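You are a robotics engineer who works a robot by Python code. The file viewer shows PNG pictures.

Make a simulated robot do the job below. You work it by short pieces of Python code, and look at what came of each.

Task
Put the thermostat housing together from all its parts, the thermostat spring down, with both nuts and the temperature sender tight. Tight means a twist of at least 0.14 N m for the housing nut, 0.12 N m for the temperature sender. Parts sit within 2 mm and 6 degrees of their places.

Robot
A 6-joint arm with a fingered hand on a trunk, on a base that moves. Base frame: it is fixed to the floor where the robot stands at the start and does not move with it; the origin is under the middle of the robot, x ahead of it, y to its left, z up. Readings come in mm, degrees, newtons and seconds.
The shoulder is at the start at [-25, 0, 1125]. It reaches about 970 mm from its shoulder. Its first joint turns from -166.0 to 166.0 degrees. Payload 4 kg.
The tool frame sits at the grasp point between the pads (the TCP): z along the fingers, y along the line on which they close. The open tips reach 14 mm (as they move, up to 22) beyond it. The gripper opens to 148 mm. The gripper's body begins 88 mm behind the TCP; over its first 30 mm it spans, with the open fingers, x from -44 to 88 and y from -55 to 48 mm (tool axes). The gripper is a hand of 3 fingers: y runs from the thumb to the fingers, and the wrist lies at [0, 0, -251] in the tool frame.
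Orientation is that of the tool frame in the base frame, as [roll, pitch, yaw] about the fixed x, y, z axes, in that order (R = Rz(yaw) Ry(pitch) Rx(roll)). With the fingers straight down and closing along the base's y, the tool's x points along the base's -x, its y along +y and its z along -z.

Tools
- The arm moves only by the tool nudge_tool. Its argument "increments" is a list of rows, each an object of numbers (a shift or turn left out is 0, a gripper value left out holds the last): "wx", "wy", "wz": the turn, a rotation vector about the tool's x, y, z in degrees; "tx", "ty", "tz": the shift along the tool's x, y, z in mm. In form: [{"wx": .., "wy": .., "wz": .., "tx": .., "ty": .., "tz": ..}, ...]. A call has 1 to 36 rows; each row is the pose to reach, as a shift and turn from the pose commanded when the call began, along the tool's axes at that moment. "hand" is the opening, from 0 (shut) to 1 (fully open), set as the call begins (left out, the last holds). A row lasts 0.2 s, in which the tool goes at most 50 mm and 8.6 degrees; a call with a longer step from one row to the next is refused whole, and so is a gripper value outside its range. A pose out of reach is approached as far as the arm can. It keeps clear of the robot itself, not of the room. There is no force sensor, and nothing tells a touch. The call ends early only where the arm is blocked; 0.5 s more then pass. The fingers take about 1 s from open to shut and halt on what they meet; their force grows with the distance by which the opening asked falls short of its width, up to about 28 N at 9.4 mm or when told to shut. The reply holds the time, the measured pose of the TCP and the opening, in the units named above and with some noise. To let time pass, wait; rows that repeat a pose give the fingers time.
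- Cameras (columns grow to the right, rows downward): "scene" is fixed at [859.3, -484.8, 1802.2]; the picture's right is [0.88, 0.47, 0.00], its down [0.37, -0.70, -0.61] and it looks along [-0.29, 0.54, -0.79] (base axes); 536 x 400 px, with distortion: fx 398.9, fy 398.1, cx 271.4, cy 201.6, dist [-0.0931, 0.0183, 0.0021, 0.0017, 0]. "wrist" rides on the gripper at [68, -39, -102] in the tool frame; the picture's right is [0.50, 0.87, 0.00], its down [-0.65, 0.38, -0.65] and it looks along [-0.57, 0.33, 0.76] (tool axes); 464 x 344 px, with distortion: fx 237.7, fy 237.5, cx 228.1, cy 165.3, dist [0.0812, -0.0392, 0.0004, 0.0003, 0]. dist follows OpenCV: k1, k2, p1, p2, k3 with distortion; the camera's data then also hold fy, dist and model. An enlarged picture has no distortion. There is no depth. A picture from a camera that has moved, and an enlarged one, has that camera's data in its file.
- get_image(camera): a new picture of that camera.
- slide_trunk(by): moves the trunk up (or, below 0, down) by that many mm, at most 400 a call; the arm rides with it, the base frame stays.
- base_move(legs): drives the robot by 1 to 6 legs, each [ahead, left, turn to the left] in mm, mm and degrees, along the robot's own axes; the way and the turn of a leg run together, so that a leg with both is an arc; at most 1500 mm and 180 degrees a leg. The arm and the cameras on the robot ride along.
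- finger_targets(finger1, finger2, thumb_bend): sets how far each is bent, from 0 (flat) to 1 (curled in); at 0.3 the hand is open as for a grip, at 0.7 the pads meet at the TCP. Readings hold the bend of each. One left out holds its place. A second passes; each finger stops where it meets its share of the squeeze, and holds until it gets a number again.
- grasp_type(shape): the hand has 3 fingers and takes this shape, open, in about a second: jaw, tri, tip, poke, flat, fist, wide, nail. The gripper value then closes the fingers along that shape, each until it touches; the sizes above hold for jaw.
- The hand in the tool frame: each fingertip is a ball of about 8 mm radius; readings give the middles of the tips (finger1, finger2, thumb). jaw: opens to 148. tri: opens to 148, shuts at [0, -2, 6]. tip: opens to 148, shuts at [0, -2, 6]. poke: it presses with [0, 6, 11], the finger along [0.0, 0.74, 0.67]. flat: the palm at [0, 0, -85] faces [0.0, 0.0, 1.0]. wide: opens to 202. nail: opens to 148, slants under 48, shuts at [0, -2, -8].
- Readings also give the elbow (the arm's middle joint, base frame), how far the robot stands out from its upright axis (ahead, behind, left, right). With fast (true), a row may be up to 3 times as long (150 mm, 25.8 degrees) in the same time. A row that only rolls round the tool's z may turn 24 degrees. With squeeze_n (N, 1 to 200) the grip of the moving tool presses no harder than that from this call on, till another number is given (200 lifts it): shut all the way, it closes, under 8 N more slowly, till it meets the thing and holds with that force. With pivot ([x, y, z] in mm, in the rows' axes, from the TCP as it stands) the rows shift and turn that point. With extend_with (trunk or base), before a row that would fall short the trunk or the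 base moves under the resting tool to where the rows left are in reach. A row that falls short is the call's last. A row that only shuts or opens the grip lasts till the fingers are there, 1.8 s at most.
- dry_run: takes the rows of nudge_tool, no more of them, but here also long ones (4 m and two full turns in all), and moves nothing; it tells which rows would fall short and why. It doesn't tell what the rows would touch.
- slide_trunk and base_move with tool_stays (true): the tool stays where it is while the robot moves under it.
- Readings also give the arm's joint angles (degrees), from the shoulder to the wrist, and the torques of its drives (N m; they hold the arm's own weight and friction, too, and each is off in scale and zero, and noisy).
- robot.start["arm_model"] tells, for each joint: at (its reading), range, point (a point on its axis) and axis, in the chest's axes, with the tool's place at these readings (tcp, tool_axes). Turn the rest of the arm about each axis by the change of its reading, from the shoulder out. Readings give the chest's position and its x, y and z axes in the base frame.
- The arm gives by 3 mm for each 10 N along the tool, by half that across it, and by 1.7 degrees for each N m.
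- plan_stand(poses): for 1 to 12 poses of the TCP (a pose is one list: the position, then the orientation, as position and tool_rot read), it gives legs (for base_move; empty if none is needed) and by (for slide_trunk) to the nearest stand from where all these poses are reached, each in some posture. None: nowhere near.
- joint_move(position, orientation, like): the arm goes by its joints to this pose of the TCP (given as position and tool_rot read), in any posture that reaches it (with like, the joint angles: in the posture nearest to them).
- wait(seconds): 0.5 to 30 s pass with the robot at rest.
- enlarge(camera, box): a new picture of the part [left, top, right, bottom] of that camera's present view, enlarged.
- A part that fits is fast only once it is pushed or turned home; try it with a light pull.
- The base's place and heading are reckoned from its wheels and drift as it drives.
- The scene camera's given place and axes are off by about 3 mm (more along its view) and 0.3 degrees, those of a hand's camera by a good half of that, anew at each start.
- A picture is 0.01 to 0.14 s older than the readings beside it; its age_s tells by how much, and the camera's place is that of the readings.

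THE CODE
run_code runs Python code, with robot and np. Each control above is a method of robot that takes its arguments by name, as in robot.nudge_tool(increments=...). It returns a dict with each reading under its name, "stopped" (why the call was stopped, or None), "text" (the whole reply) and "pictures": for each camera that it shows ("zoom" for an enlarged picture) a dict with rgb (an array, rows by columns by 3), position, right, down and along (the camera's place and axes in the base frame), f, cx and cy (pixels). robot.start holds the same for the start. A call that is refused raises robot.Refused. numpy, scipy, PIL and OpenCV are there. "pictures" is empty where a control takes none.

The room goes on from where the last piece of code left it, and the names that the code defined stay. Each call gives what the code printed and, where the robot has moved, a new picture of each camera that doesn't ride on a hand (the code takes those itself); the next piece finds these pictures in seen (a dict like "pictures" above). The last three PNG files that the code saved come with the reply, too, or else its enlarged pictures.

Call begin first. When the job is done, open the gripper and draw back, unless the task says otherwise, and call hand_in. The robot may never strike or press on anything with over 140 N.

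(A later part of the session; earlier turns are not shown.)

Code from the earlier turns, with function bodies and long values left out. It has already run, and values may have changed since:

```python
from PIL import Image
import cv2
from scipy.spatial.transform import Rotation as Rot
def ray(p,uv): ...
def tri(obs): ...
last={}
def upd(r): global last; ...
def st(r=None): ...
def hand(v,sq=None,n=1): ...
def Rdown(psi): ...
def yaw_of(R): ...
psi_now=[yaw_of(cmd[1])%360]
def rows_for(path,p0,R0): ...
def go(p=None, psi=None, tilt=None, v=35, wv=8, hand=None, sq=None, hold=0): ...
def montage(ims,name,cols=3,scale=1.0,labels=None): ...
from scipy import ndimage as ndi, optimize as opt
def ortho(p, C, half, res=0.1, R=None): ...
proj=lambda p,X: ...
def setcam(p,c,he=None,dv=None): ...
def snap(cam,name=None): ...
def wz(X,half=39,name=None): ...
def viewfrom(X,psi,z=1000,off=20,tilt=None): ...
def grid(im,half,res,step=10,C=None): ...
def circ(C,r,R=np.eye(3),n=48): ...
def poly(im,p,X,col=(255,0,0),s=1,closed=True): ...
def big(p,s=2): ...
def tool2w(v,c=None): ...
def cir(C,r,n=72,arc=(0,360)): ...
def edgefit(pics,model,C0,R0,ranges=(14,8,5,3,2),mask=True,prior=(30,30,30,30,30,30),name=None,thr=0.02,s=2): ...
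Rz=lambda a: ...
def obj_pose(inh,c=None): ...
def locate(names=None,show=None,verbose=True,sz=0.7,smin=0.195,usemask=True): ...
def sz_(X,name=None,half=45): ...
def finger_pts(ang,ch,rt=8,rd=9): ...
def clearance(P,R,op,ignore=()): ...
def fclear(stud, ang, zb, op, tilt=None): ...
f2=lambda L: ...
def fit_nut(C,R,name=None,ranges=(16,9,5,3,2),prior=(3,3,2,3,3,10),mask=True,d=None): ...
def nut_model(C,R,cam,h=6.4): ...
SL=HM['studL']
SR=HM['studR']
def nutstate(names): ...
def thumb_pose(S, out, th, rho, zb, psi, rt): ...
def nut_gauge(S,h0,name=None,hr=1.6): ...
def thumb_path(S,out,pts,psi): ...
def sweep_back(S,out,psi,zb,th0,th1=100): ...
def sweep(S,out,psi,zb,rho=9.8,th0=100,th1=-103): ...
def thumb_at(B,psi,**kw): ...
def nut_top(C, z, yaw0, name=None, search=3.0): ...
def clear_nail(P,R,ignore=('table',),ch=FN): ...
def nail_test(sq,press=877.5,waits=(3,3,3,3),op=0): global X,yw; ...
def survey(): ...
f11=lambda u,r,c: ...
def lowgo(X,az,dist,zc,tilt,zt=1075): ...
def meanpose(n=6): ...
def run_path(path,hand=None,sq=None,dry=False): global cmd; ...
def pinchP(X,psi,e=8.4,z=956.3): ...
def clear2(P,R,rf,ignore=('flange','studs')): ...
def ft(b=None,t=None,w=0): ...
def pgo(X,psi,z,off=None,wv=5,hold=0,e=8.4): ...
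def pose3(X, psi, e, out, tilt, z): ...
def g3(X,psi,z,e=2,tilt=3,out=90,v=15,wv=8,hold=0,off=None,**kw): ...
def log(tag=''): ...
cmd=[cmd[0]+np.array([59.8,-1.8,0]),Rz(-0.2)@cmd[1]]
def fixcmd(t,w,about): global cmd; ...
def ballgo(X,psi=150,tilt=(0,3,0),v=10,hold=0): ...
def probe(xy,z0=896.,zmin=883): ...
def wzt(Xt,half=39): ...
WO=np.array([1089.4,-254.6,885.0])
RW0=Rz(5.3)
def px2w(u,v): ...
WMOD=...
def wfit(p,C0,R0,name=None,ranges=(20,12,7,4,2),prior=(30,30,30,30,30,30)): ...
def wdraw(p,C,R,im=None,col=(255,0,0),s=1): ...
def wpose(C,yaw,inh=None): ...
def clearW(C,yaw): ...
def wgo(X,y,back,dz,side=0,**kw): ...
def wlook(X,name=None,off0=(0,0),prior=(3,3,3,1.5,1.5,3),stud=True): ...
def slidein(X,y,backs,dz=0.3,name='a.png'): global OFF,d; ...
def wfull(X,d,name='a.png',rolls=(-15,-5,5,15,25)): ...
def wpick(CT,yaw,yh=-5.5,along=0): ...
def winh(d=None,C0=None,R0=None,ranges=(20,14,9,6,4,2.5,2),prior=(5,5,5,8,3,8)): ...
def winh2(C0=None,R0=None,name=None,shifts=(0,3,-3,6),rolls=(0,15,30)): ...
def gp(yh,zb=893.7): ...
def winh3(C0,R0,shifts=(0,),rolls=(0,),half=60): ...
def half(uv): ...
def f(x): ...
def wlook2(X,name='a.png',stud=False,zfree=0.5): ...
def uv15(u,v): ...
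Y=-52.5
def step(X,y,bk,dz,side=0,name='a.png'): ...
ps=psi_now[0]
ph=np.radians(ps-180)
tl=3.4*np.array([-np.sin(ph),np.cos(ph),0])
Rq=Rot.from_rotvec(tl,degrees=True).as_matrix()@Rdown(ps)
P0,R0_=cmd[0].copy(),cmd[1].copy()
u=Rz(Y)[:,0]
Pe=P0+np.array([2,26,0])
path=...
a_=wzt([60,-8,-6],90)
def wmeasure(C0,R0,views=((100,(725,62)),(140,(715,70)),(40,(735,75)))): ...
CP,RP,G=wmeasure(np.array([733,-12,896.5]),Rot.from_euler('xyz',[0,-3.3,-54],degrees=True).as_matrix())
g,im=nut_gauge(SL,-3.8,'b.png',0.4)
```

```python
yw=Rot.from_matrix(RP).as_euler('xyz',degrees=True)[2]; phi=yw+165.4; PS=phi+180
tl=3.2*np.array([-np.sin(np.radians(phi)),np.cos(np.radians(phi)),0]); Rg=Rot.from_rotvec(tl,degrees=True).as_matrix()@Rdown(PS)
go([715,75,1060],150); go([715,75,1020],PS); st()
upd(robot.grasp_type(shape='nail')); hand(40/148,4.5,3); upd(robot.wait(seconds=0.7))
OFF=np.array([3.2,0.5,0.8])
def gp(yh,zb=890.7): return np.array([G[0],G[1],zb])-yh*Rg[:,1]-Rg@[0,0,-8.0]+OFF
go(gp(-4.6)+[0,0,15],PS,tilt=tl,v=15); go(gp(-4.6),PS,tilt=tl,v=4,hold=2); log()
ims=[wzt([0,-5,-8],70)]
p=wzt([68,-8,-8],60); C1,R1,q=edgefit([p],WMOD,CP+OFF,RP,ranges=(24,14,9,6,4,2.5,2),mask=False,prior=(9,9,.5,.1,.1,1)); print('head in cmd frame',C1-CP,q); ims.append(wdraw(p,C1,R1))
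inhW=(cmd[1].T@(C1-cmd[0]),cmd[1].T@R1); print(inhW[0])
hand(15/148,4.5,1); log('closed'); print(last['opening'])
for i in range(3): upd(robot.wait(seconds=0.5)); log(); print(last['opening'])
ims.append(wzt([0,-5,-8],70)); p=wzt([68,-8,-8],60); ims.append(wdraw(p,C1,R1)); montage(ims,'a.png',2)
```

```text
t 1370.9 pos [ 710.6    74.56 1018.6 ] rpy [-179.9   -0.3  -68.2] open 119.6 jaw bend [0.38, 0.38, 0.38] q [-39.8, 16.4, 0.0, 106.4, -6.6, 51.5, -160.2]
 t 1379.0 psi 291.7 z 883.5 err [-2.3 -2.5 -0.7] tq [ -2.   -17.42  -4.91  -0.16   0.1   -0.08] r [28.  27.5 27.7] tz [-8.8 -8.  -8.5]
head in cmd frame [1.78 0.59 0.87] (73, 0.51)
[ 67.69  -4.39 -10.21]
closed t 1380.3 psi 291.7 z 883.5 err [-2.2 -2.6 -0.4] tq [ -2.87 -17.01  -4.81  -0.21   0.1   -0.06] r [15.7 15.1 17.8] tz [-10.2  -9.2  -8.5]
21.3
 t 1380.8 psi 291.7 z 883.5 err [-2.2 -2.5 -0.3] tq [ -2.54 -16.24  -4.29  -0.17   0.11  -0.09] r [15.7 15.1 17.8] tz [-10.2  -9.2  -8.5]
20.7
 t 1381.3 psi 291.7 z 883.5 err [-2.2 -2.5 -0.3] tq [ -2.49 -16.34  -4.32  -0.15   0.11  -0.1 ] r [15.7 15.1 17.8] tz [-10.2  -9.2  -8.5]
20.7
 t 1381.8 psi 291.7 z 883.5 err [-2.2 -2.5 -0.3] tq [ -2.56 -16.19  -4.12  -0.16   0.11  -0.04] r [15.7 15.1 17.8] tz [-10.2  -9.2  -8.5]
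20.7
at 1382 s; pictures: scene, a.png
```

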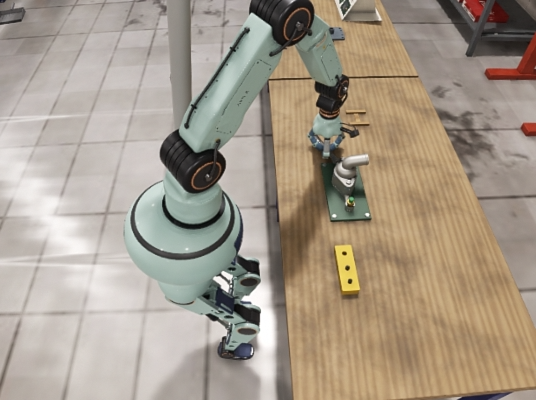

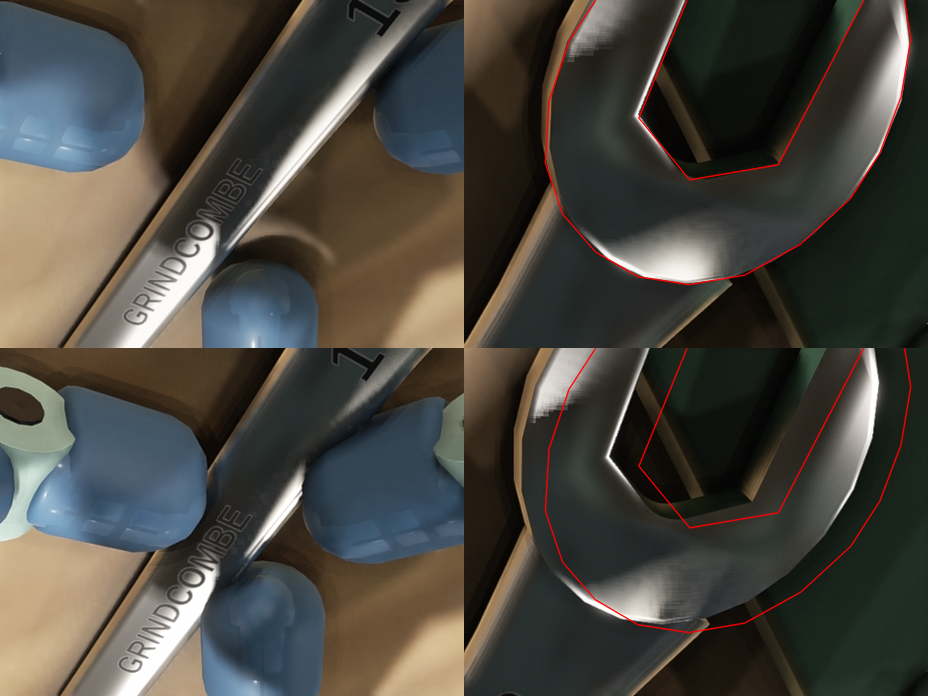

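```python
P0=cmd[0].copy()
go(P0+[0,0,8],PS,tilt=tl,v=4,hold=1); log('lift'); a_=wzt([68,-8,-8],60)
go(P0+[-10,50,10],PS,v=12,hold=1); log(); upd(robot.wait(seconds=1.5)); log()
p=wzt([68,-8,-8],60); s=sz_(tool2w([68,-8,-8]),None,45)
dh=np.r_[-OFF,0,0,0]; pc=setcam(p,p['cmd'],None,dh); C_,R_=obj_pose(inhW); best=[]
for sft in (0,2.5,4.5):
    for rl in (0,-10,-20):
        C1,R1,q=edgefit([pc,s],WMOD,C_-OFF+sft*R_[:,1],R_@Rot.from_euler('x',rl,degrees=True).as_matrix(),ranges=(12,8,5,3,2),mask=False,prior=(3,3,3,5,0.5,3)); best.append((q[1]/q[0]**3,C1,R1,q))
_,C1,R1,q=min(best,key=lambda b:b[0]); print(Rot.from_matrix(R1).as_euler('xyz',degrees=True),q, cmd[1].T@(C1+OFF-cmd[0]))
montage([a_,wzt([0,-5,-8],70),wdraw(pc,C1,R1),wdraw(s,C1,R1,s=3)[426:774,572:1036]],'a.png',2,1.4)
```

```text
lift t 1382.9 psi 291.7 z 891.5 err [-2.9 -1.2 -1.6] tq [ -2.52 -16.77  -4.97  -0.24   0.    -0.1 ] r [14.7 14.  16.6] tz [-10.2 -10.2  -9.2]
 t 1384.6 psi 291.7 z 893.5 err [-2.8 -0.6 -1. ] tq [ -2.26 -18.    -4.77  -0.13  -0.05  -0.11] r [14.5 14.3 16.2] tz [-9.3 -9.  -6.7]
 t 1386.1 psi 291.7 z 893.5 err [-2.9 -0.7 -1. ] tq [ -2.62 -17.94  -5.2   -0.18   0.    -0.07] r [14.5 15.4 16.2] tz [-9.3 -8.5 -6.7]
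[-18.51  -1.21 -61.4 ] (153, 0.34) [66.72 -8.73 -6.16]
at 1386 s; pictures: scene, a.png
```

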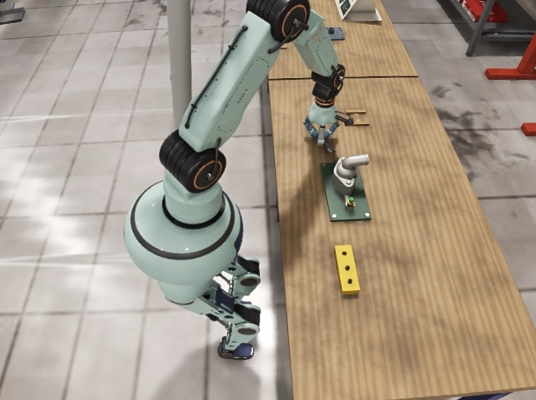

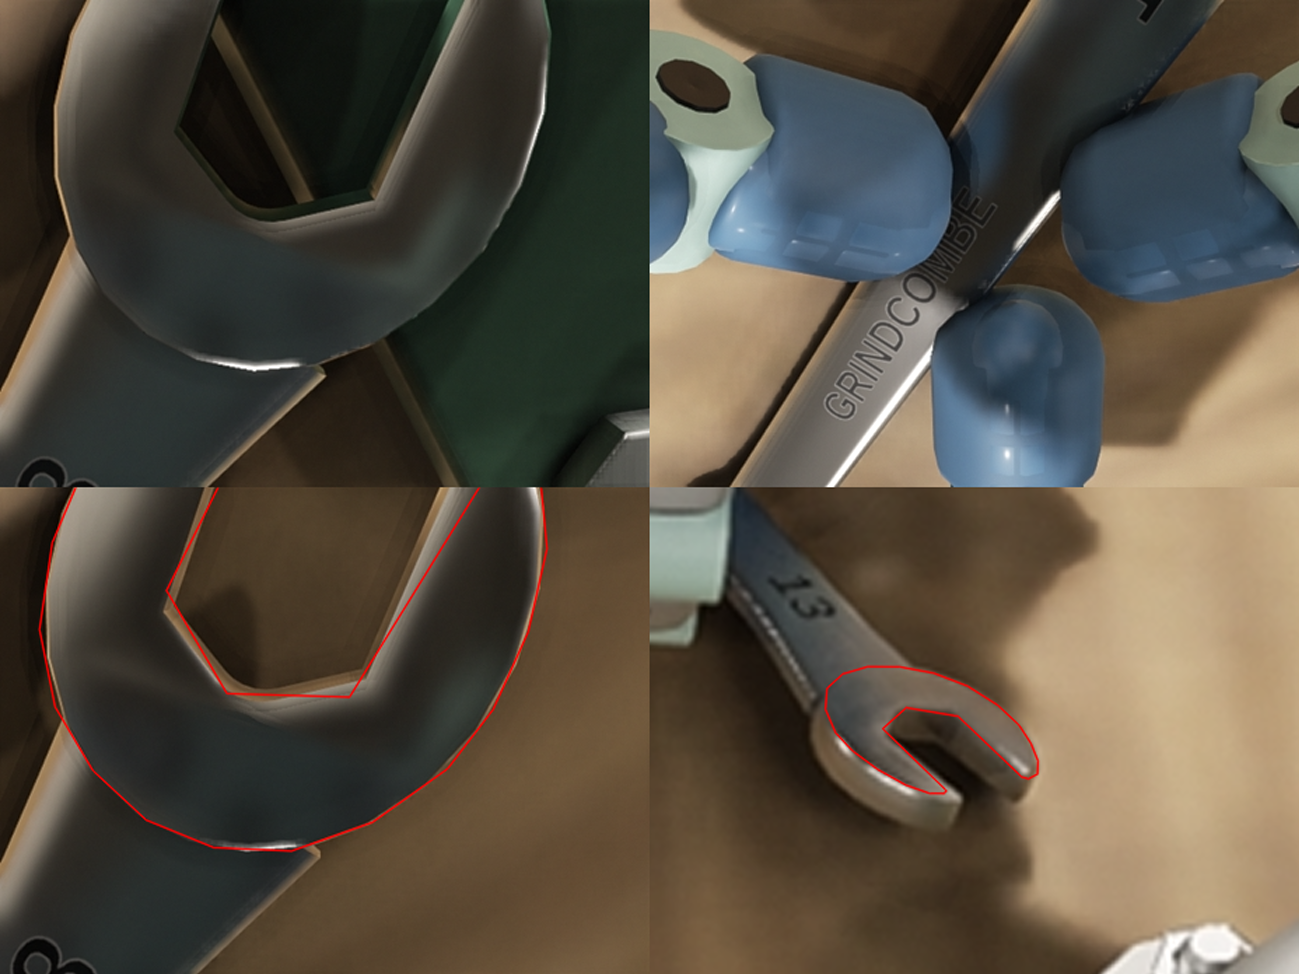

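```python
def fit2(rolls=(0,-10,-20),sfts=(0,2,-2),name='a.png',extra=None):
    p=wzt([68,-8,-8],60); s=sz_(tool2w([68,-8,-8]),None,45)
    dh=np.r_[-OFF,0,0,0]; pc=setcam(p,p['cmd'],None,dh); C_,R_=obj_pose(inhW); best=[]
    for sft in sfts:
        for rl in rolls:
            C1,R1,q=edgefit([pc,s],WMOD,C_-OFF+sft*R_[:,1],R_@Rot.from_euler('x',rl,degrees=True).as_matrix(),ranges=(12,8,5,3,2),mask=False,prior=(3,3,3,5,0.5,2)); best.append((q[1]/q[0]**3,C1,R1,q))
    _,C1,R1,q=min(best,key=lambda b:b[0]); print(Rot.from_matrix(R1).as_euler('xyz',degrees=True),q, cmd[1].T@(C1+OFF-cmd[0]))
    montage((extra or [])+[wdraw(pc,C1,R1),wdraw(s,C1,R1,s=3)[426:774,572:1036]],name,2,1.4); return C1,R1
inhW=(np.array([67.7,-8.0,-6.0]),inhW[1])
go(gp(-4.6,905),PS,tilt=tl,v=12); ims=[]
for zb in (898,896,894.5,893.5):
    go(gp(-4.6,zb),PS,tilt=tl,v=3,hold=1); log()
ims.append(wzt([68,-8,-8],60))
go(gp(-4.6,902),PS,tilt=tl,v=4,hold=1); log('lift'); ims.append(wzt([68,-8,-8],60))
go(P0+[-10,50,12],PS,v=12,hold=1); upd(robot.wait(seconds=1.5)); log()
C1,R1=fit2(extra=ims)
```

```text
t 1388.7 psi 291.7 z 890.8 err [-2.5 -1.  -2.5] tq [ -2.27 -16.47  -4.8   -0.26  -0.09  -0.08] r [14.7 15.4 16.4] tz [-7.6 -8.1 -7.6]
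 t 1389.3 psi 291.7 z 888.8 err [-2.2 -0.6 -1.7] tq [ -2.39 -16.22  -3.91  -0.19   0.04  -0.05] r [15.8 16.1 16.4] tz [-7.7 -7.7 -7.6]
 t 1389.8 psi 291.7 z 887.3 err [-3.4 -1.5  1. ] tq [ -2.41 -15.26  -3.82  -0.17  -0.05  -0.02] r [15.8 16.1 16.5] tz [-7.7 -7.7 -9.3]
 t 1390.5 psi 291.7 z 886.3 err [-3.4 -1.1  1.8] tq [ -2.11 -14.57  -3.51  -0.11  -0.13  -0.1 ] r [15.8 16.1 16.5] tz [-7.7 -7.7 -9.3]
lift t 1391.8 psi 291.7 z 894.8 err [-2.9  0.5 -1.8] tq [ -2.37 -16.97  -5.16  -0.21   0.05  -0.07] r [13.8 14.9 15.9] tz [-8.8 -8.8 -7. ]
 t 1394.9 psi 291.7 z 895.5 err [-2.6 -1.1 -1.1] tq [ -2.67 -17.53  -5.4   -0.19   0.05  -0.08] r [14.5 15.  15.9] tz [-7.8 -9.1 -7. ]
[-17.34   5.44 -53.16] (152, 0.26) [67.16 -8.36 -3.01]
at 1395 s; pictures: scene, a.png
```

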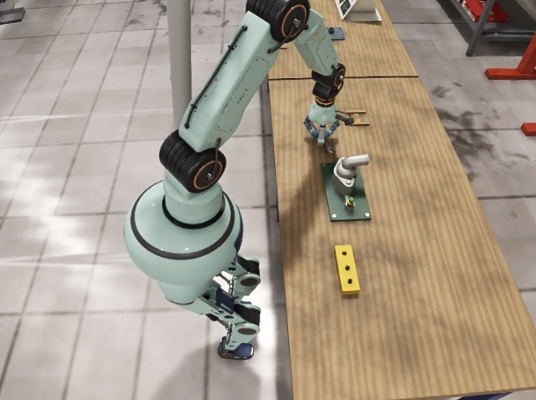

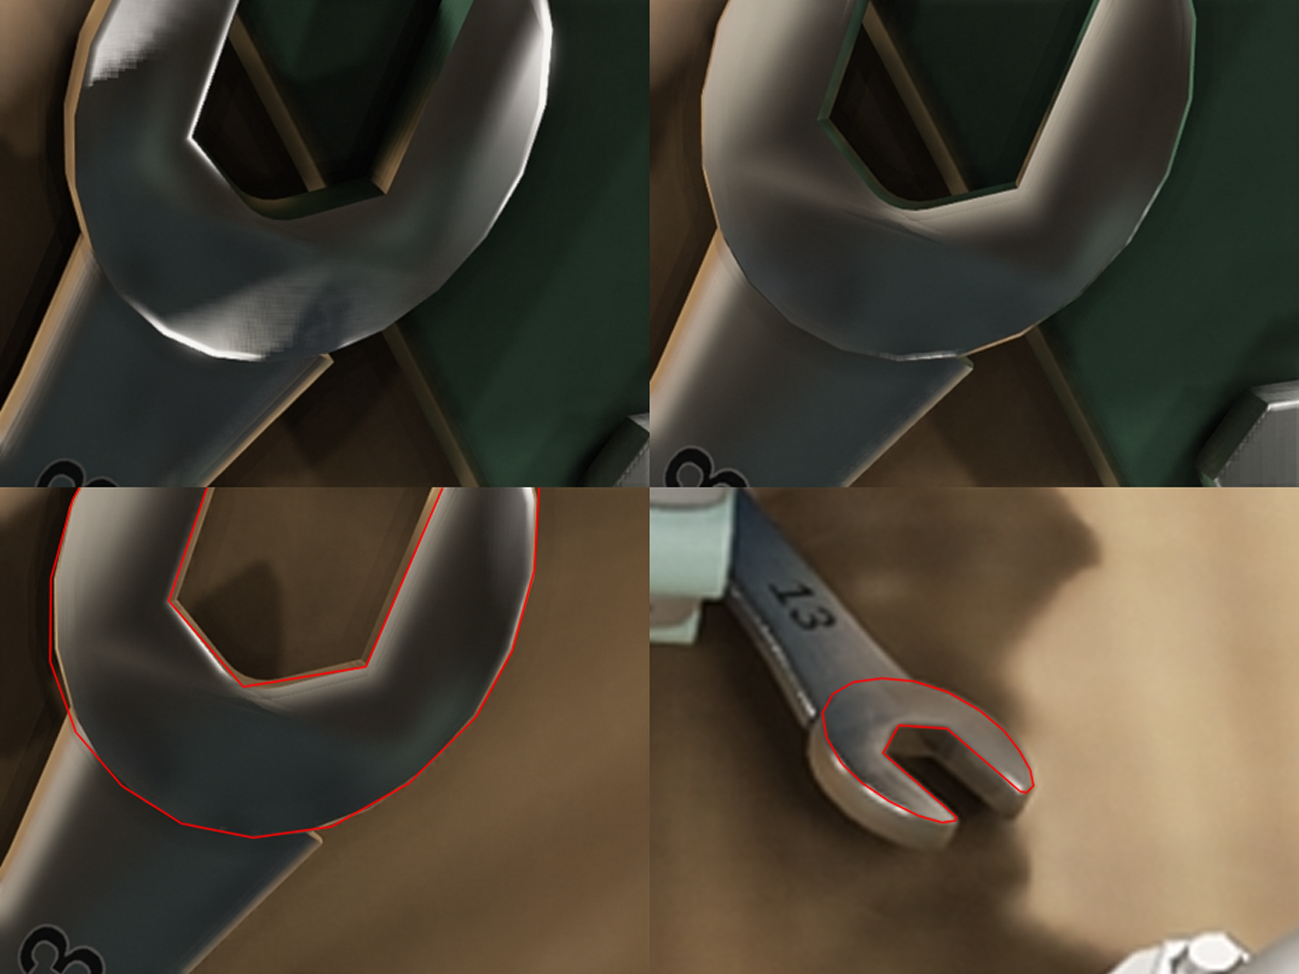

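```python
inhW=(cmd[1].T@(C1+OFF-cmd[0]),cmd[1].T@R1); Y=-54
go(cmd[0]+[0,0,22],PS,v=10)
P_,R_=wpose(np.array([SL[0],SL[1],947.7]),Y); print(P_,yaw_of(R_),Rot.from_matrix(R_@Rdown(yaw_of(R_)).T).as_rotvec(degrees=True))
FNc=np.array([[15,-8],[34.5,-16],[55,-44],[36,-88.]])
for y in range(-130,-40,10): print('L',y,clearW(np.array([SL[0],SL[1],947.7]),y))
for y in range(-10,100,10): print('R',y,clearW(np.array([SR[0],SR[1],947.7]),y))
path=[wpose(np.array([SL[0],SL[1],947.7+dz])-bk*Rz(Y)[:,0]+OFF,Y) for bk,dz in ((70,-20),(30,9),(0,9),(0,0))]
print(robot.dry_run(increments=rows_for(path,cmd[0],cmd[1]))['text'])
wgo(SL,Y,85,-22,v=10,wv=4,hold=2); st(); log()
C1,R1=fit2(rolls=(0,-5,5),sfts=(0,1.5,-1.5))
```

```text
[708.7   12.75 941.61] -70.08030881092765 [  5.68 -17.23   0.08]
L -130 (24.8, 'flange', 22.0, -146)
L -120 (24.8, 'flange', 24.1, -136)
L -110 (24.8, 'flange', 25.7, -126)
L -100 (24.8, 'flange', 27.0, -116)
L -90 (24.8, 'flange', 27.8, -106)
L -80 (24.8, 'flange', 28.1, -96)
L -70 (24.8, 'flange', 28.0, -86)
L -60 (24.8, 'flange', 27.5, -76)
L -50 (24.8, 'flange', 26.5, -66)
R -10 (14.8, 'dome', 2.9, -26)
R 0 (22.0, 'dome', 6.6, -16)
R 10 (24.8, 'flange', 10.2, -6)
R 20 (24.8, 'flange', 13.6, 4)
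R 30 (19.9, 'sender', 16.7, 14)
R 40 (13.3, 'sender', 19.5, 24)
R 50 (7.6, 'sender', 22.0, 34)
R 60 (4.5, 'sender', 24.1, 44)
R 70 (2.5, 'sender', 25.7, 54)
R 80 (0.7, 'sender', 27.0, 64)
R 90 (0.5, 'sender', 27.8, 74)
every row is in reach
fingertips at the last pose, as now bent (base frame): [[605.0, 358.0, 947.0], [586.0, 374.0, 947.0], [610.0, 384.0, 953.0]]
t 1397.4 pos [659.09  82.09 917.7 ] rpy [-162.    -0.6  -69.9] open 14.7 nail bend [0.72, 0.72, 0.59] q [-48.1, 18.1, 0.0, 131.7, -58.1, 16.1, -100.1]
 t 1397.4 psi 289.9 z 920.4 err [-2.8  0.1 -2.7] tq [ -2.17 -13.31  -4.74  -0.22   0.06  -0.11] r [15.  15.  15.9] tz [-8.4 -9.1 -7. ]
[  5.55  -4.81 -55.8 ] (154, 0.32) [67.11 -7.45 -2.31]
at 1397 s; pictures: scene, a.png
```

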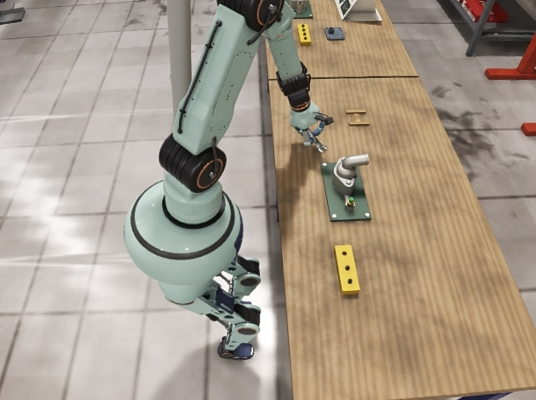

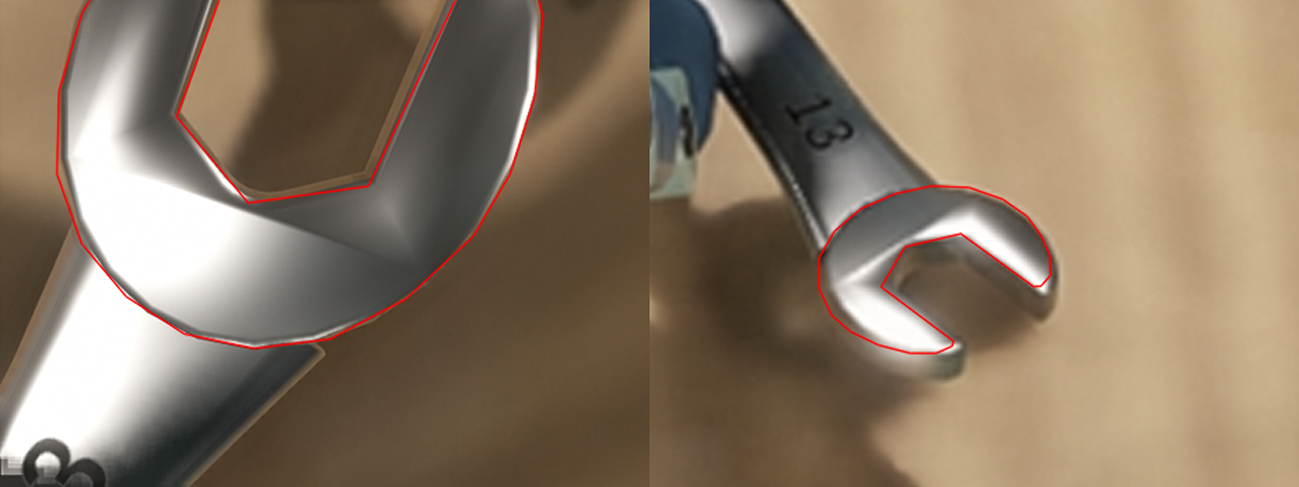

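```python
Rwt=Rot.from_euler('xyz',[4.0,-1.5,-54.8],degrees=True).as_matrix()
inhW=(np.array([67.2,-7.7,-2.8]),cmd[1].T@Rwt)
wgo(SL,Y,70,12,v=10); wgo(SL,Y,22,11,v=8,hold=2); log(); st()
def look3(X,name='a.png'):
    C_,R_=obj_pose(inhW); p=wzt([68,-8,-6],60); s=sz_((C_+X)/2,None,45)
    Ca,Ra,q=edgefit([p],WMOD,C_,R_,ranges=(14,9,6,4,2.5,2),mask=False,prior=(3,3,0.15,0.15,0.1,0.6))
    Cb,Rb,q2=edgefit([s],WMOD,Ca-OFF,Ra,ranges=(8,5,3,2),mask=False,prior=(3,3,0.02,0.15,0.1,0.2))
    e=Rot.from_matrix(Ra).as_euler('xyz',degrees=True); Rl=Rz(e[2]).T
    print('  inhand shift',(Rl@(Ca-C_)).round(2),'rpy',e.round(1),q,'| scene: jaw rel stud',(Rl@(Cb-X))[:2].round(2),'z',Cb[2].round(1),q2)
    a=wdraw(p,Ca,Ra); a=np.clip((a/255.)**0.7*255,0,255).astype(np.uint8); b=wdraw(s,Cb,Rb,s=3)
    for S_ in (SL,SR): poly(b,s,circ(S_,3),(0,255,0),3)
    b=b[600-261:600+261,804-348:804+348]
    montage([cv2.resize(a,None,fx=1.5,fy=1.5,interpolation=cv2.INTER_CUBIC),b],name,2)
    return Ca,Ra,Cb,p
Ca,Ra,Cb,p=look3(SL)
```

```text
t 1400.4 psi 290.7 z 954.8 err [-3.7 -0.6 -1.2] tq [ -1.99 -12.77  -5.34  -0.3   -0.26  -0.05] r [15.  15.  15.9] tz [-8.4 -9.1 -7. ]
t 1400.4 pos [694.62  30.18 953.6 ] rpy [-166.3   -0.5  -69.4] open 14.7 nail bend [0.72, 0.72, 0.59] q [-37.5, 12.4, 0.0, 128.6, -23.2, 21.2, -145.2]
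  inhand shift [ 0.46  0.32 -0.02] rpy [  0.    0.  -48.5] (62, 0.6) | scene: jaw rel stud [-21.27   2.78] z 958.7 (86, 0.47)
at 1400 s; pictures: scene, a.png
```

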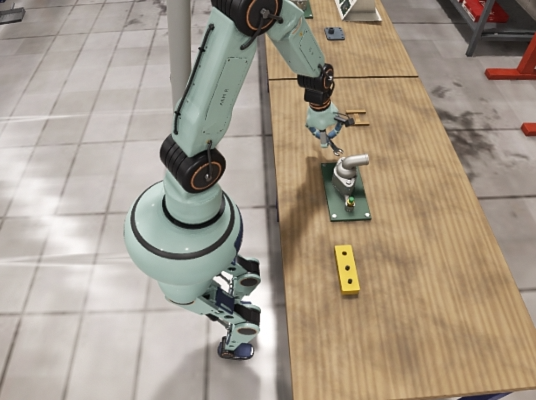

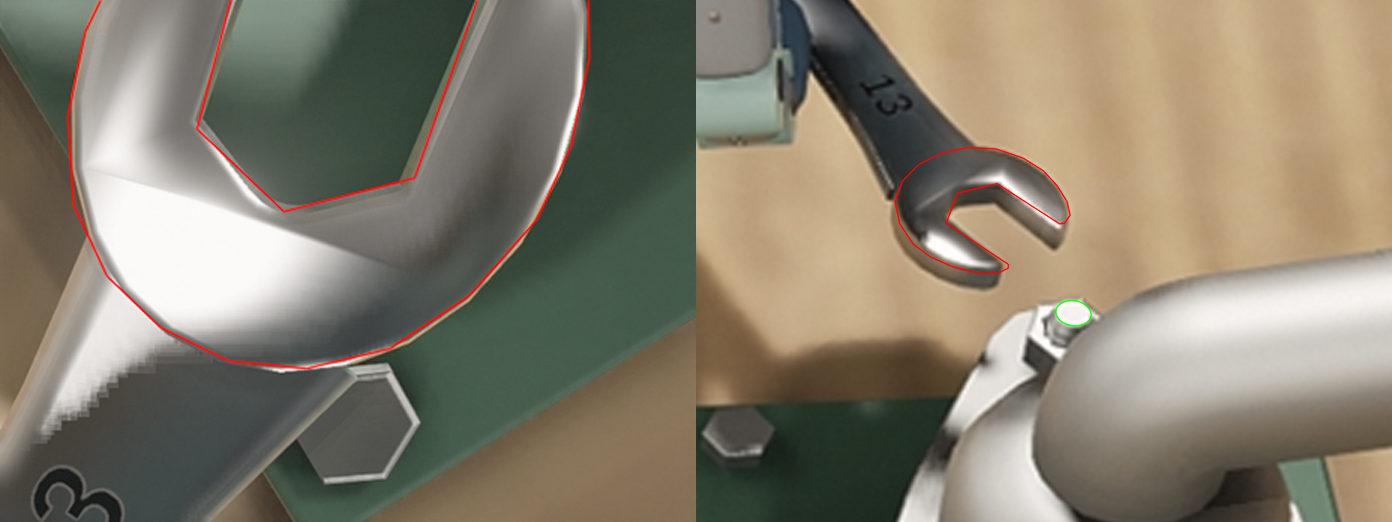

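```python
wgo(SL,Y,8,10,v=4); wgo(SL,Y,0.5,10,v=4,hold=2); log()
def wview(X,name='a.png',gam=0.6):
    C_,R_=obj_pose(inhW); p=wzt([66,-8,-4],55)
    def o(z):
        im=ortho(p,np.r_[C_[:2]-3*R_[:2,0],z],13,0.04,Rz(yaw_of_obj(R_))); im=np.clip((im/255.)**gam*255,0,255).astype(np.uint8); return grid(im,13,0.04,2)
    montage([o(C_[2]),o(948.3+OFF[2])],name,2); return p
def yaw_of_obj(R): return np.degrees(np.arctan2(R[1,0],R[0,0]))
p=wview(SL); sz_(SL,'b.png',45);
```

```text
t 1402.5 psi 290.7 z 953.8 err [-3.2 -3.  -0.6] tq [ -2.38 -13.16  -5.51  -0.29  -0.23  -0.04] r [15.  15.  15.9] tz [-8.4 -9.1 -7. ]
at 1403 s; pictures: scene, a.png, b.png
```

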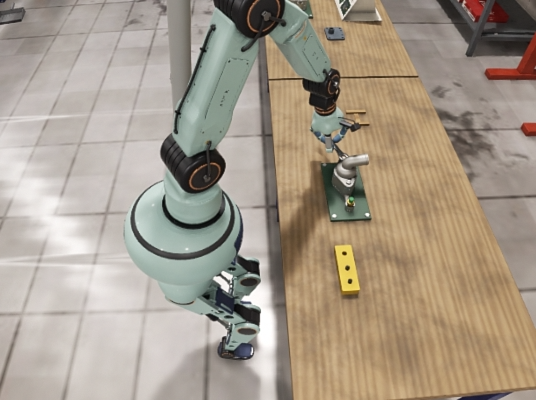

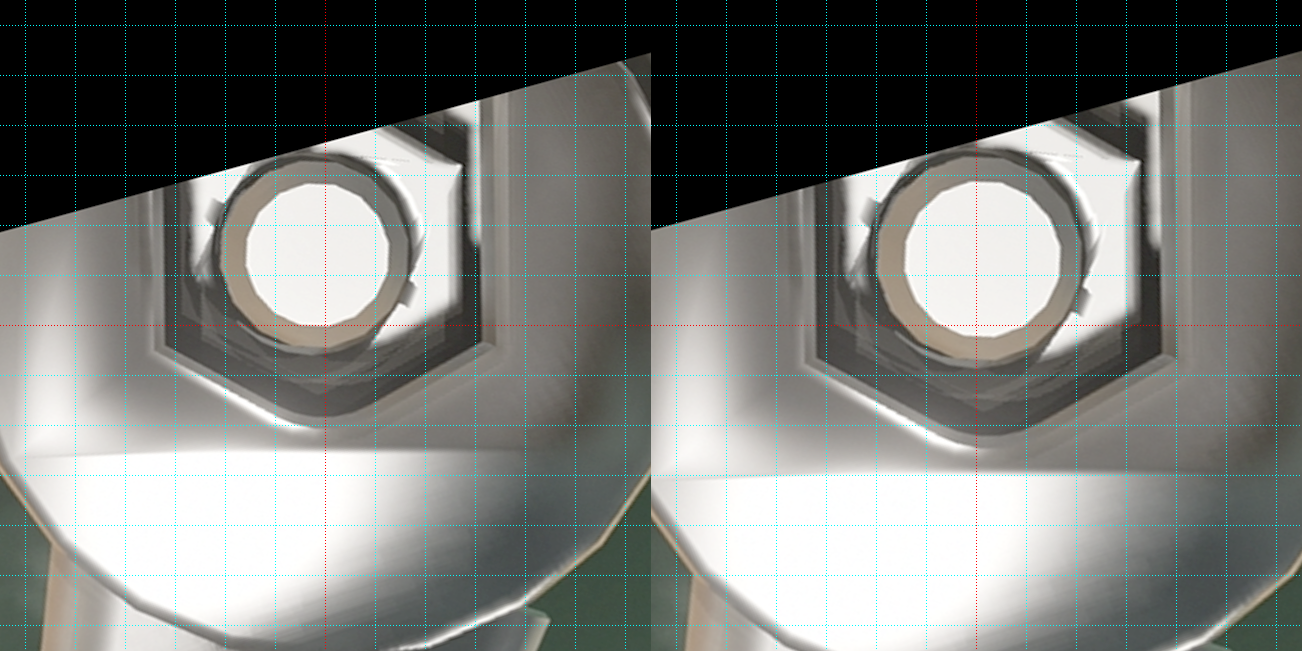

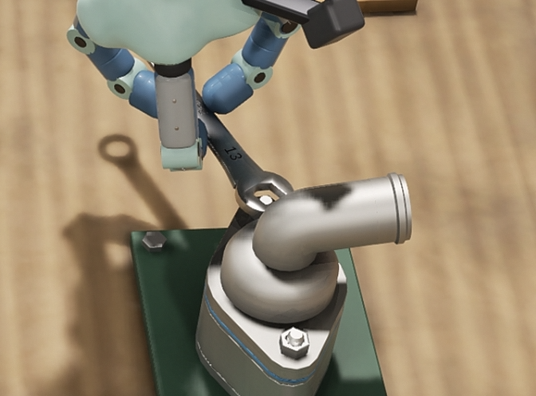

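```python
C_,R_=obj_pose(inhW); Rn=R_@Rot.from_euler('x',-3.0,degrees=True).as_matrix(); inhW=(inhW[0],cmd[1].T@Rn)
OFF=OFF-1.1*Rz(Y)[:,0]
wgo(SL,Y,1.8,7.0,v=2,wv=2,hold=2); log()
def wview(X,name='a.png',gam=0.6,zs=952.3):
    C_,R_=obj_pose(inhW); p=wzt([66,-8,-4],55); Ry=Rz(yaw_of_obj(R_)); ims=[]
    for z in (C_[2],zs+OFF[2]):
        im=ortho(p,np.r_[C_[:2]-3*R_[:2,0],z],13,0.04,Ry); im=np.clip((im/255.)**gam*255,0,255).astype(np.uint8); ims.append(grid(im,13,0.04,2))
    montage(ims,name,2); return p
p=wview(SL)
```

```text
t 1403.4 psi 290.7 z 951.4 err [-3.  -1.8 -1.9] tq [ -1.59 -12.45  -5.35  -0.13  -0.21  -0.07] r [15.  15.  15.9] tz [-8.4 -9.1 -7. ]
at 1403 s; pictures: scene, a.png
```

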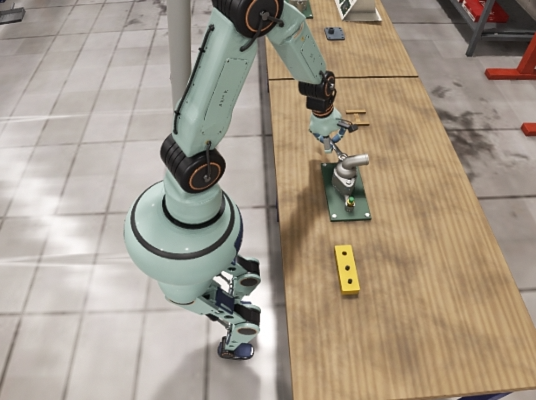

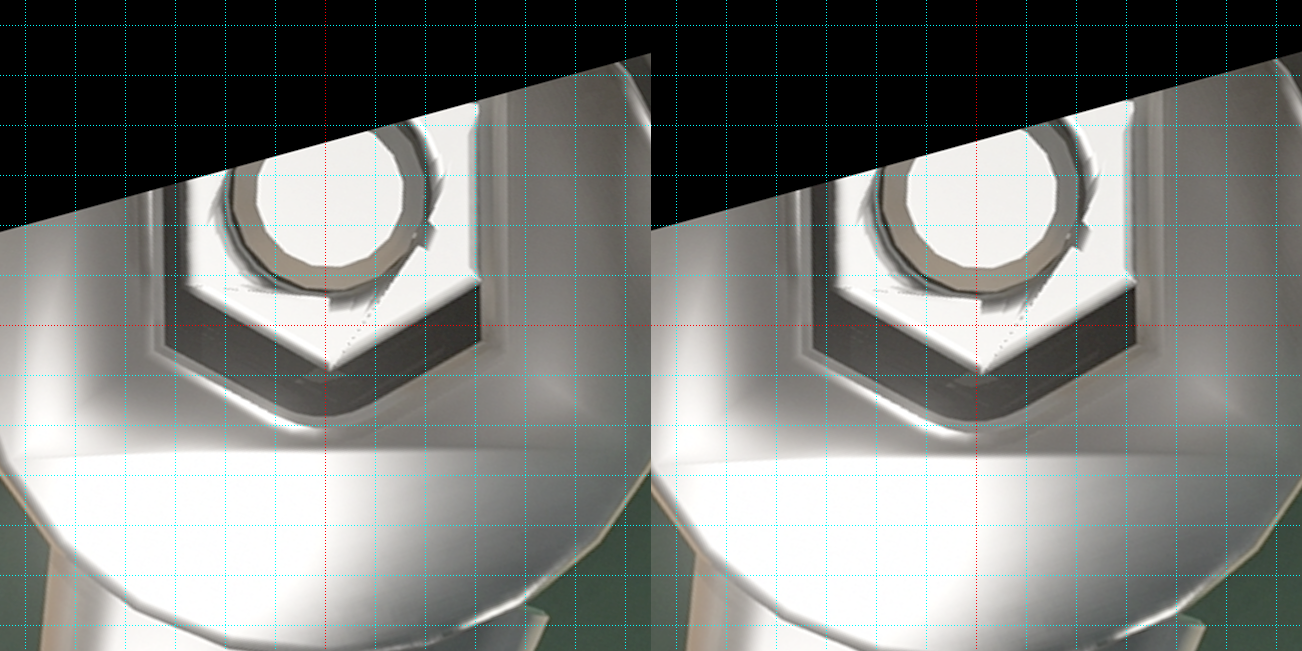

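```python
OFF=OFF-0.45*Rz(Y)[:,1]
wgo(SL,Y,1.5,6.0,v=2,hold=2); log(); p=wview(SL)
```

```text
t 1404.2 psi 290.7 z 950.4 err [-3.4 -0.5 -0.6] tq [ -1.81 -12.76  -4.92  -0.24  -0.26  -0.08] r [15.  15.5 14.6] tz [-8.4 -7.8 -8.7]
at 1404 s; pictures: scene, a.png
```

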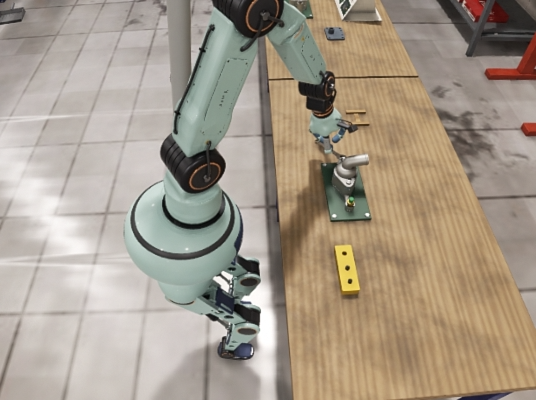

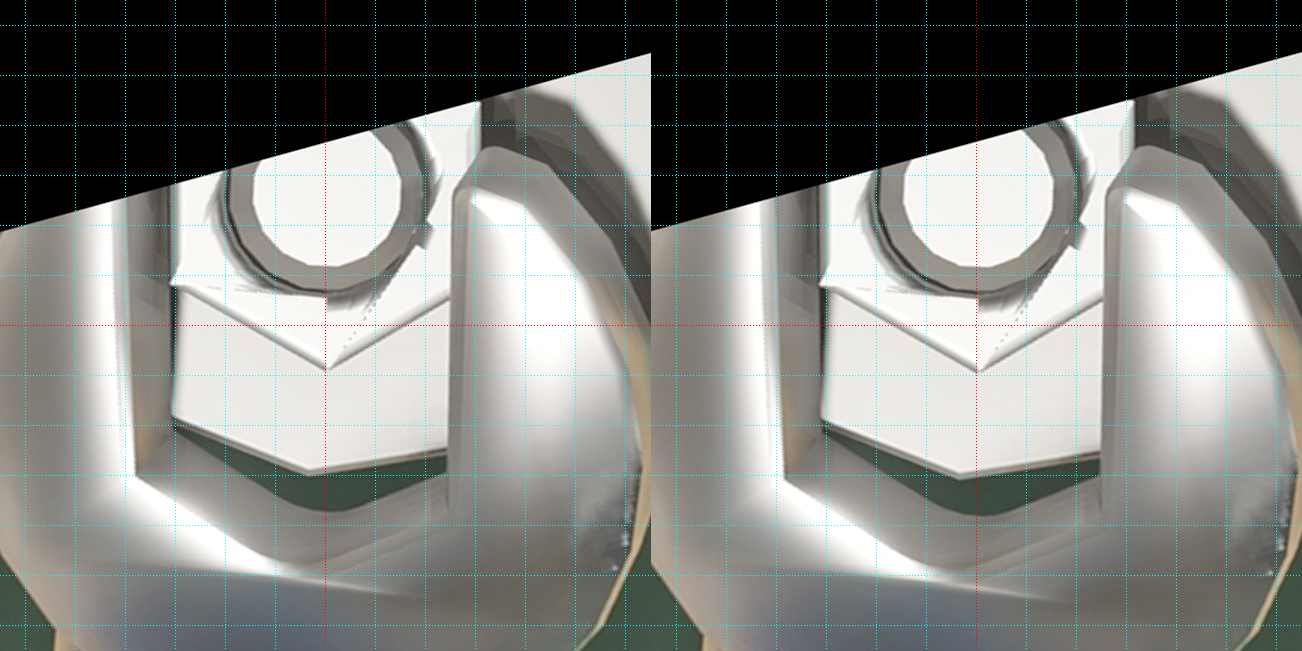

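```python
s=sz_([715,10,915],None,45); w=snap('wrist'); Image.fromarray(big(s,2)).save('a.png'); Image.fromarray(big(w,2)).save('b.png'); upd(robot.wait(seconds=1)); log()
```

```text
t 1405.2 psi 290.7 z 950.4 err [-3.4 -0.4 -0.6] tq [ -2.11 -12.6   -5.02  -0.23  -0.22  -0.05] r [16.3 15.5 14.6] tz [-8.2 -7.8 -8.7]
at 1405 s; pictures: scene, a.png, b.png
```

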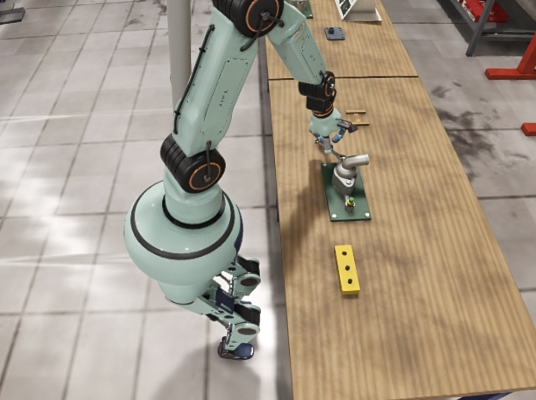

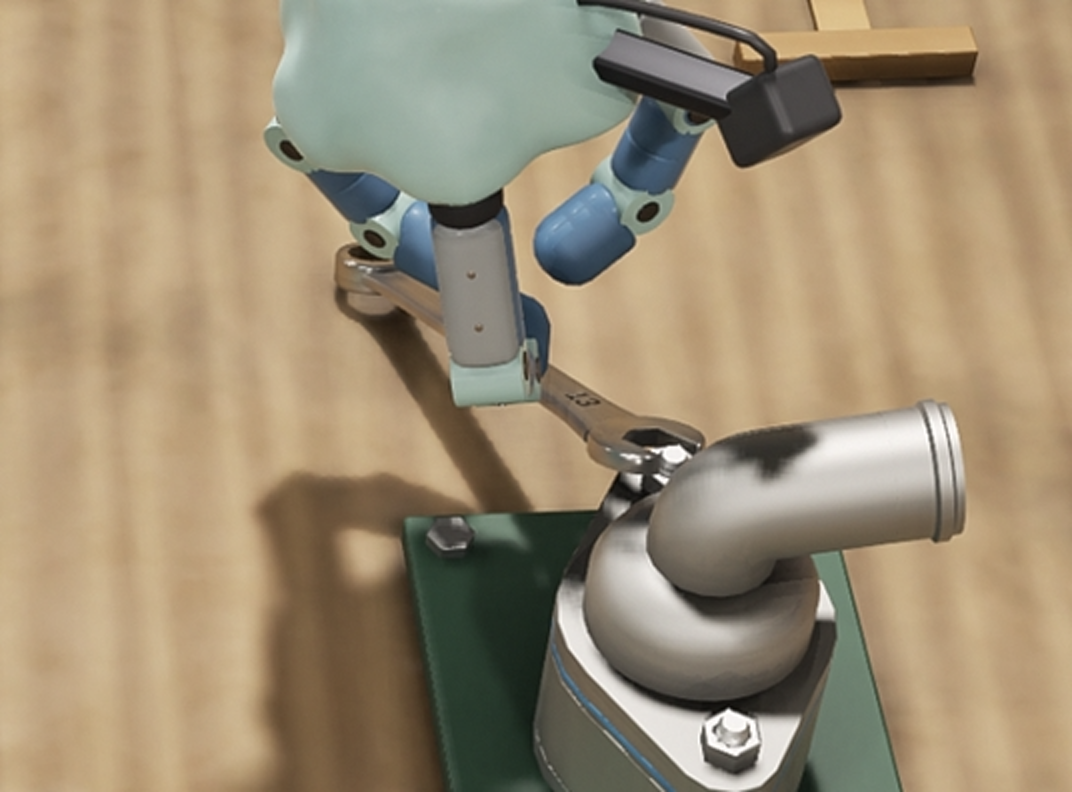

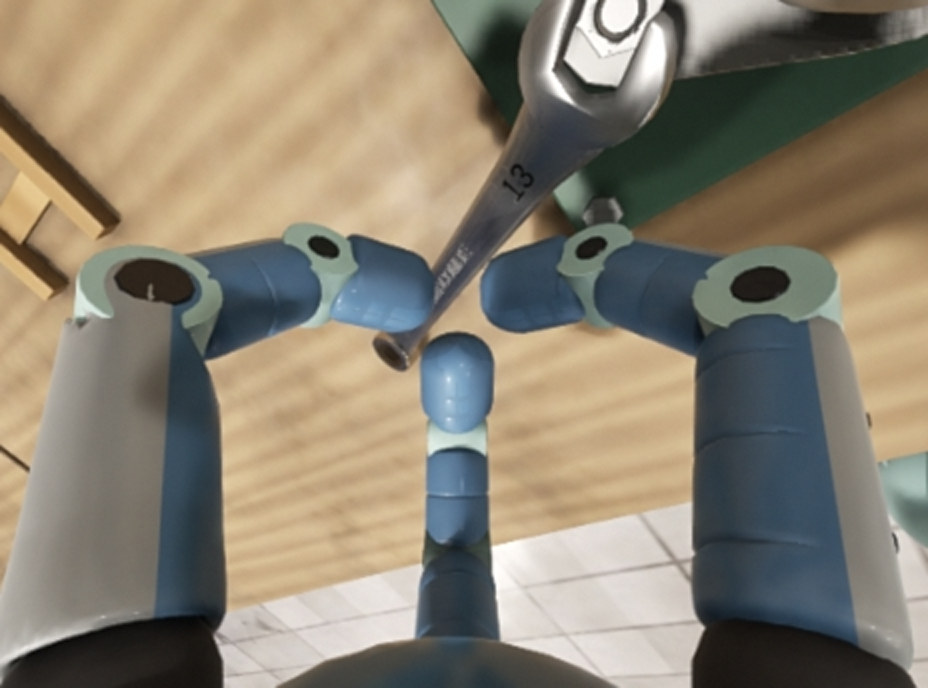

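```python
Rk=cmd[1].copy(); tlk=Rot.from_matrix(Rk@Rdown(psi_now[0]).T).as_rotvec(degrees=True)
go(cmd[0]+[-10,20,70],psi_now[0],tilt=tlk,v=12); go([690,80,1030],psi_now[0]); go([690,80,1030],200)
upd(robot.grasp_type(shape='jaw')); hand(120/148,200,2)
RG=np.array([682,85,886.]); RV=[]
for ps in (200,110,20):
    viewfrom(RG,ps,990 if ps!=200 else 985,15); dd=locate(['bNL','bFL','studL','bNR','bFR'],verbose=False,smin=0.27,sz=1.5)
    dd=np.array([-2.6,-.3,-.8,0,0,0]) if dd is None else dd
    a=wz(RG,45); RV.append(setcam(a,a['cmd'],None,dd)); print(dd)
montage(RV,'a.png',3)
```

```text
no landmarks
[-2.6 -0.3 -0.8  0.   0.   0. ]
offset [-2.64 -2.16 -1.16 -0.01  0.04 -0.04] n 2 rms 0.013
[-2.64 -2.16 -1.16 -0.01  0.04 -0.04]
offset [-3.39  0.54 -0.61  0.    0.02 -0.14] n 2 rms 0.012
[-3.39  0.54 -0.61  0.    0.02 -0.14]
at 1420 s; pictures: scene, a.png
```

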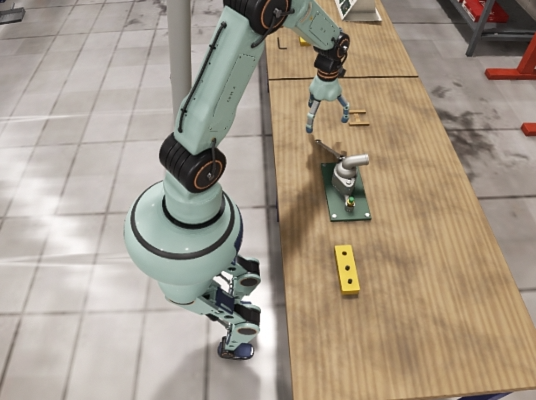

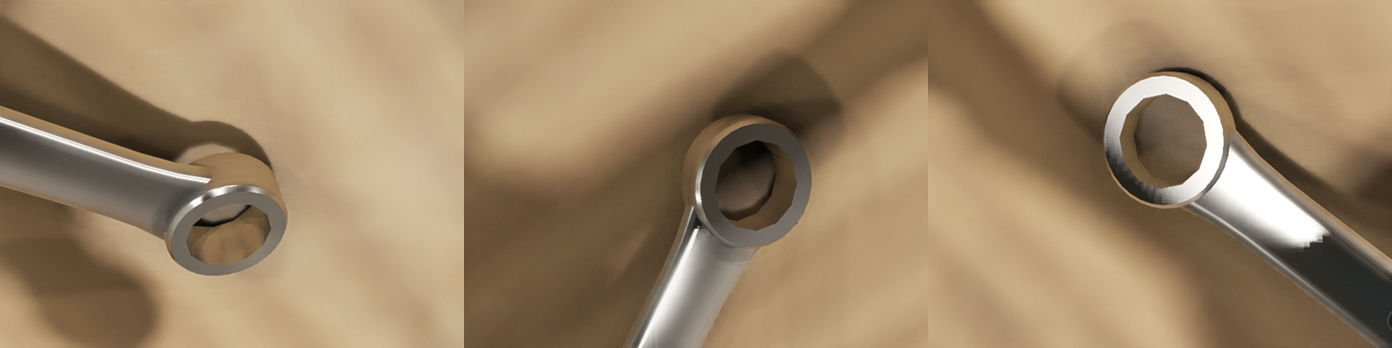

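```python
Rc0,res=tri([(RV[0],(228,230)),(RV[1],(293,181)),(RV[2],(237,140))]); print(Rc0,res)
def circfit3(pics,ptss,C0,r0):
    def f(x):
        n=Rot.from_rotvec([x[3],x[4],0],degrees=True).apply([0,0,1.]); out=[]
        for p,pts in zip(pics,ptss):
            for uv in pts:
                o,v=ray(p,uv); t=((x[:3]-o)@n)/(v@n); out.append(np.linalg.norm(o+t*v-x[:3])-x[5])
        return out
    o=opt.least_squares(f,np.r_[C0,0,0,r0]); return o.x,np.std(o.fun)
best=[]
for rv in ((-10,10,0),(-20,10,0),(-10,20,0),(0,15,0)):
    C,R,q=edgefit(RV,cir((0,0,0),7.35,48),Rc0,Rot.from_rotvec(rv,degrees=True).as_matrix(),ranges=(12,8,5,3,2),mask=False,prior=(9,9,9,30,30,1)); print(C,R[:,2],q); best.append((q[1],C,R))
_,CR,RR=min(best,key=lambda b:b[0]); ims=[]
for p in RV:
    im=big(p,2)
    for r_,z_,col in ((7.35,0,(255,0,0)),(9.7,0,(0,255,0)),(10.5,-1,(0,255,255)),(10.5,-8.5,(0,0,255))): poly(im,p,circ(CR+RR[:,2]*z_,r_,RR),col,2)
    c=(proj(p,CR)[0]*2).astype(int); ims.append(im[max(c[1]-230,0):c[1]+230,max(c[0]-230,0):c[0]+230])
montage(ims,'a.png',3)
```

```text
[684.96  91.11 890.53] [0.55, 0.53, 0.53]
[684.7   92.12 893.54] [0.03 0.41 0.91] (137, 0.67)
[684.73  91.66 892.73] [-0.01  0.58  0.81] (143, 0.83)
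[684.64  91.64 892.57] [0.11 0.2  0.97] (138, 0.78)
[684.67  91.62 892.7 ] [0.08 0.2  0.98] (138, 0.8)
at 1420 s; pictures: a.png
```

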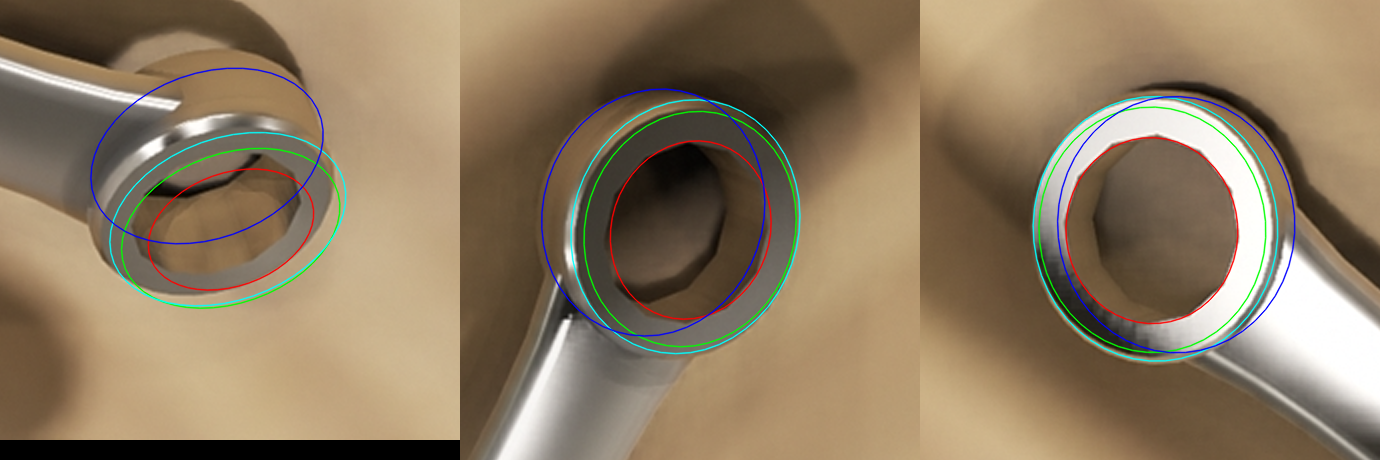

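```python
JV=[]
for ps,xy in ((30,(728,-20)),(100,(722,-10)),(160,(715,0))):
    go([xy[0],xy[1],1050],ps,hold=2); dd=locate(['bNL','bFL','bNR','bFR','studR'],verbose=False,smin=0.27,sz=1.5)
    dd=np.array([-2.6,-.3,-.8,0,0,0]) if dd is None else dd
    a=wz([734,-42,950],45); b=wz([712,20,922],45); JV.append([setcam(x,x['cmd'],None,dd) for x in (a,b)])
best=[]
for rl in (-17,-8):
  for bk in (3,6):
    R0=Rot.from_euler('xyz',[rl,-21,-54],degrees=True).as_matrix(); C0=np.array([SL[0],SL[1],953.])-bk*Rz(-54)[:,0]
    C,R,q=edgefit([v[0] for v in JV],WMOD,C0,R0,ranges=(22,16,9,6,4,2.5,2),mask=False,prior=(9,9,9,20,20,20)); best.append((q[1]/q[0]**3,C,R,q)); print(C,Rot.from_matrix(R).as_euler('xyz',degrees=True),q)
_,CL,RL,q=min(best,key=lambda b:b[0])
GL=CL+RL@np.array([-66.2,16.1,1.0]); print(GL,'ring pred',CL+RL@(RW0.T@(np.array([937.9,-230.5,889.6])-WO)))
ims=[wdraw(v[0],CL,RL) for v in JV]
for v in JV: ims.append(grid(ortho(v[1],GL,17,0.1,RL@Rz(-14.6)),17,0.1,5))
montage(ims,'a.png',3)
```

```text
offset [-2.43 -0.2  -1.52  0.    0.04  0.08] n 2 rms 0.016
offset [-2.15 -0.79 -0.7  -0.07  0.07  0.3 ] n 5 rms 0.044
offset [-1.7  -0.21 -0.1  -0.15  0.03  0.24] n 3 rms 0.031
[737.91 -45.65 954.38] [-15.66 -41.19 -64.8 ] (199, 0.55)
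[734.4  -39.66 950.39] [-17.21 -22.   -54.17] (270, 0.38)
[737.88 -45.57 954.46] [-14.65 -42.09 -65.44] (201, 0.59)
[734.4  -39.66 950.39] [-17.21 -22.01 -54.16] (270, 0.3)
[712.    18.11 922.05] ring pred [685.73  92.   888.34]
at 1426 s; pictures: scene, a.png
```

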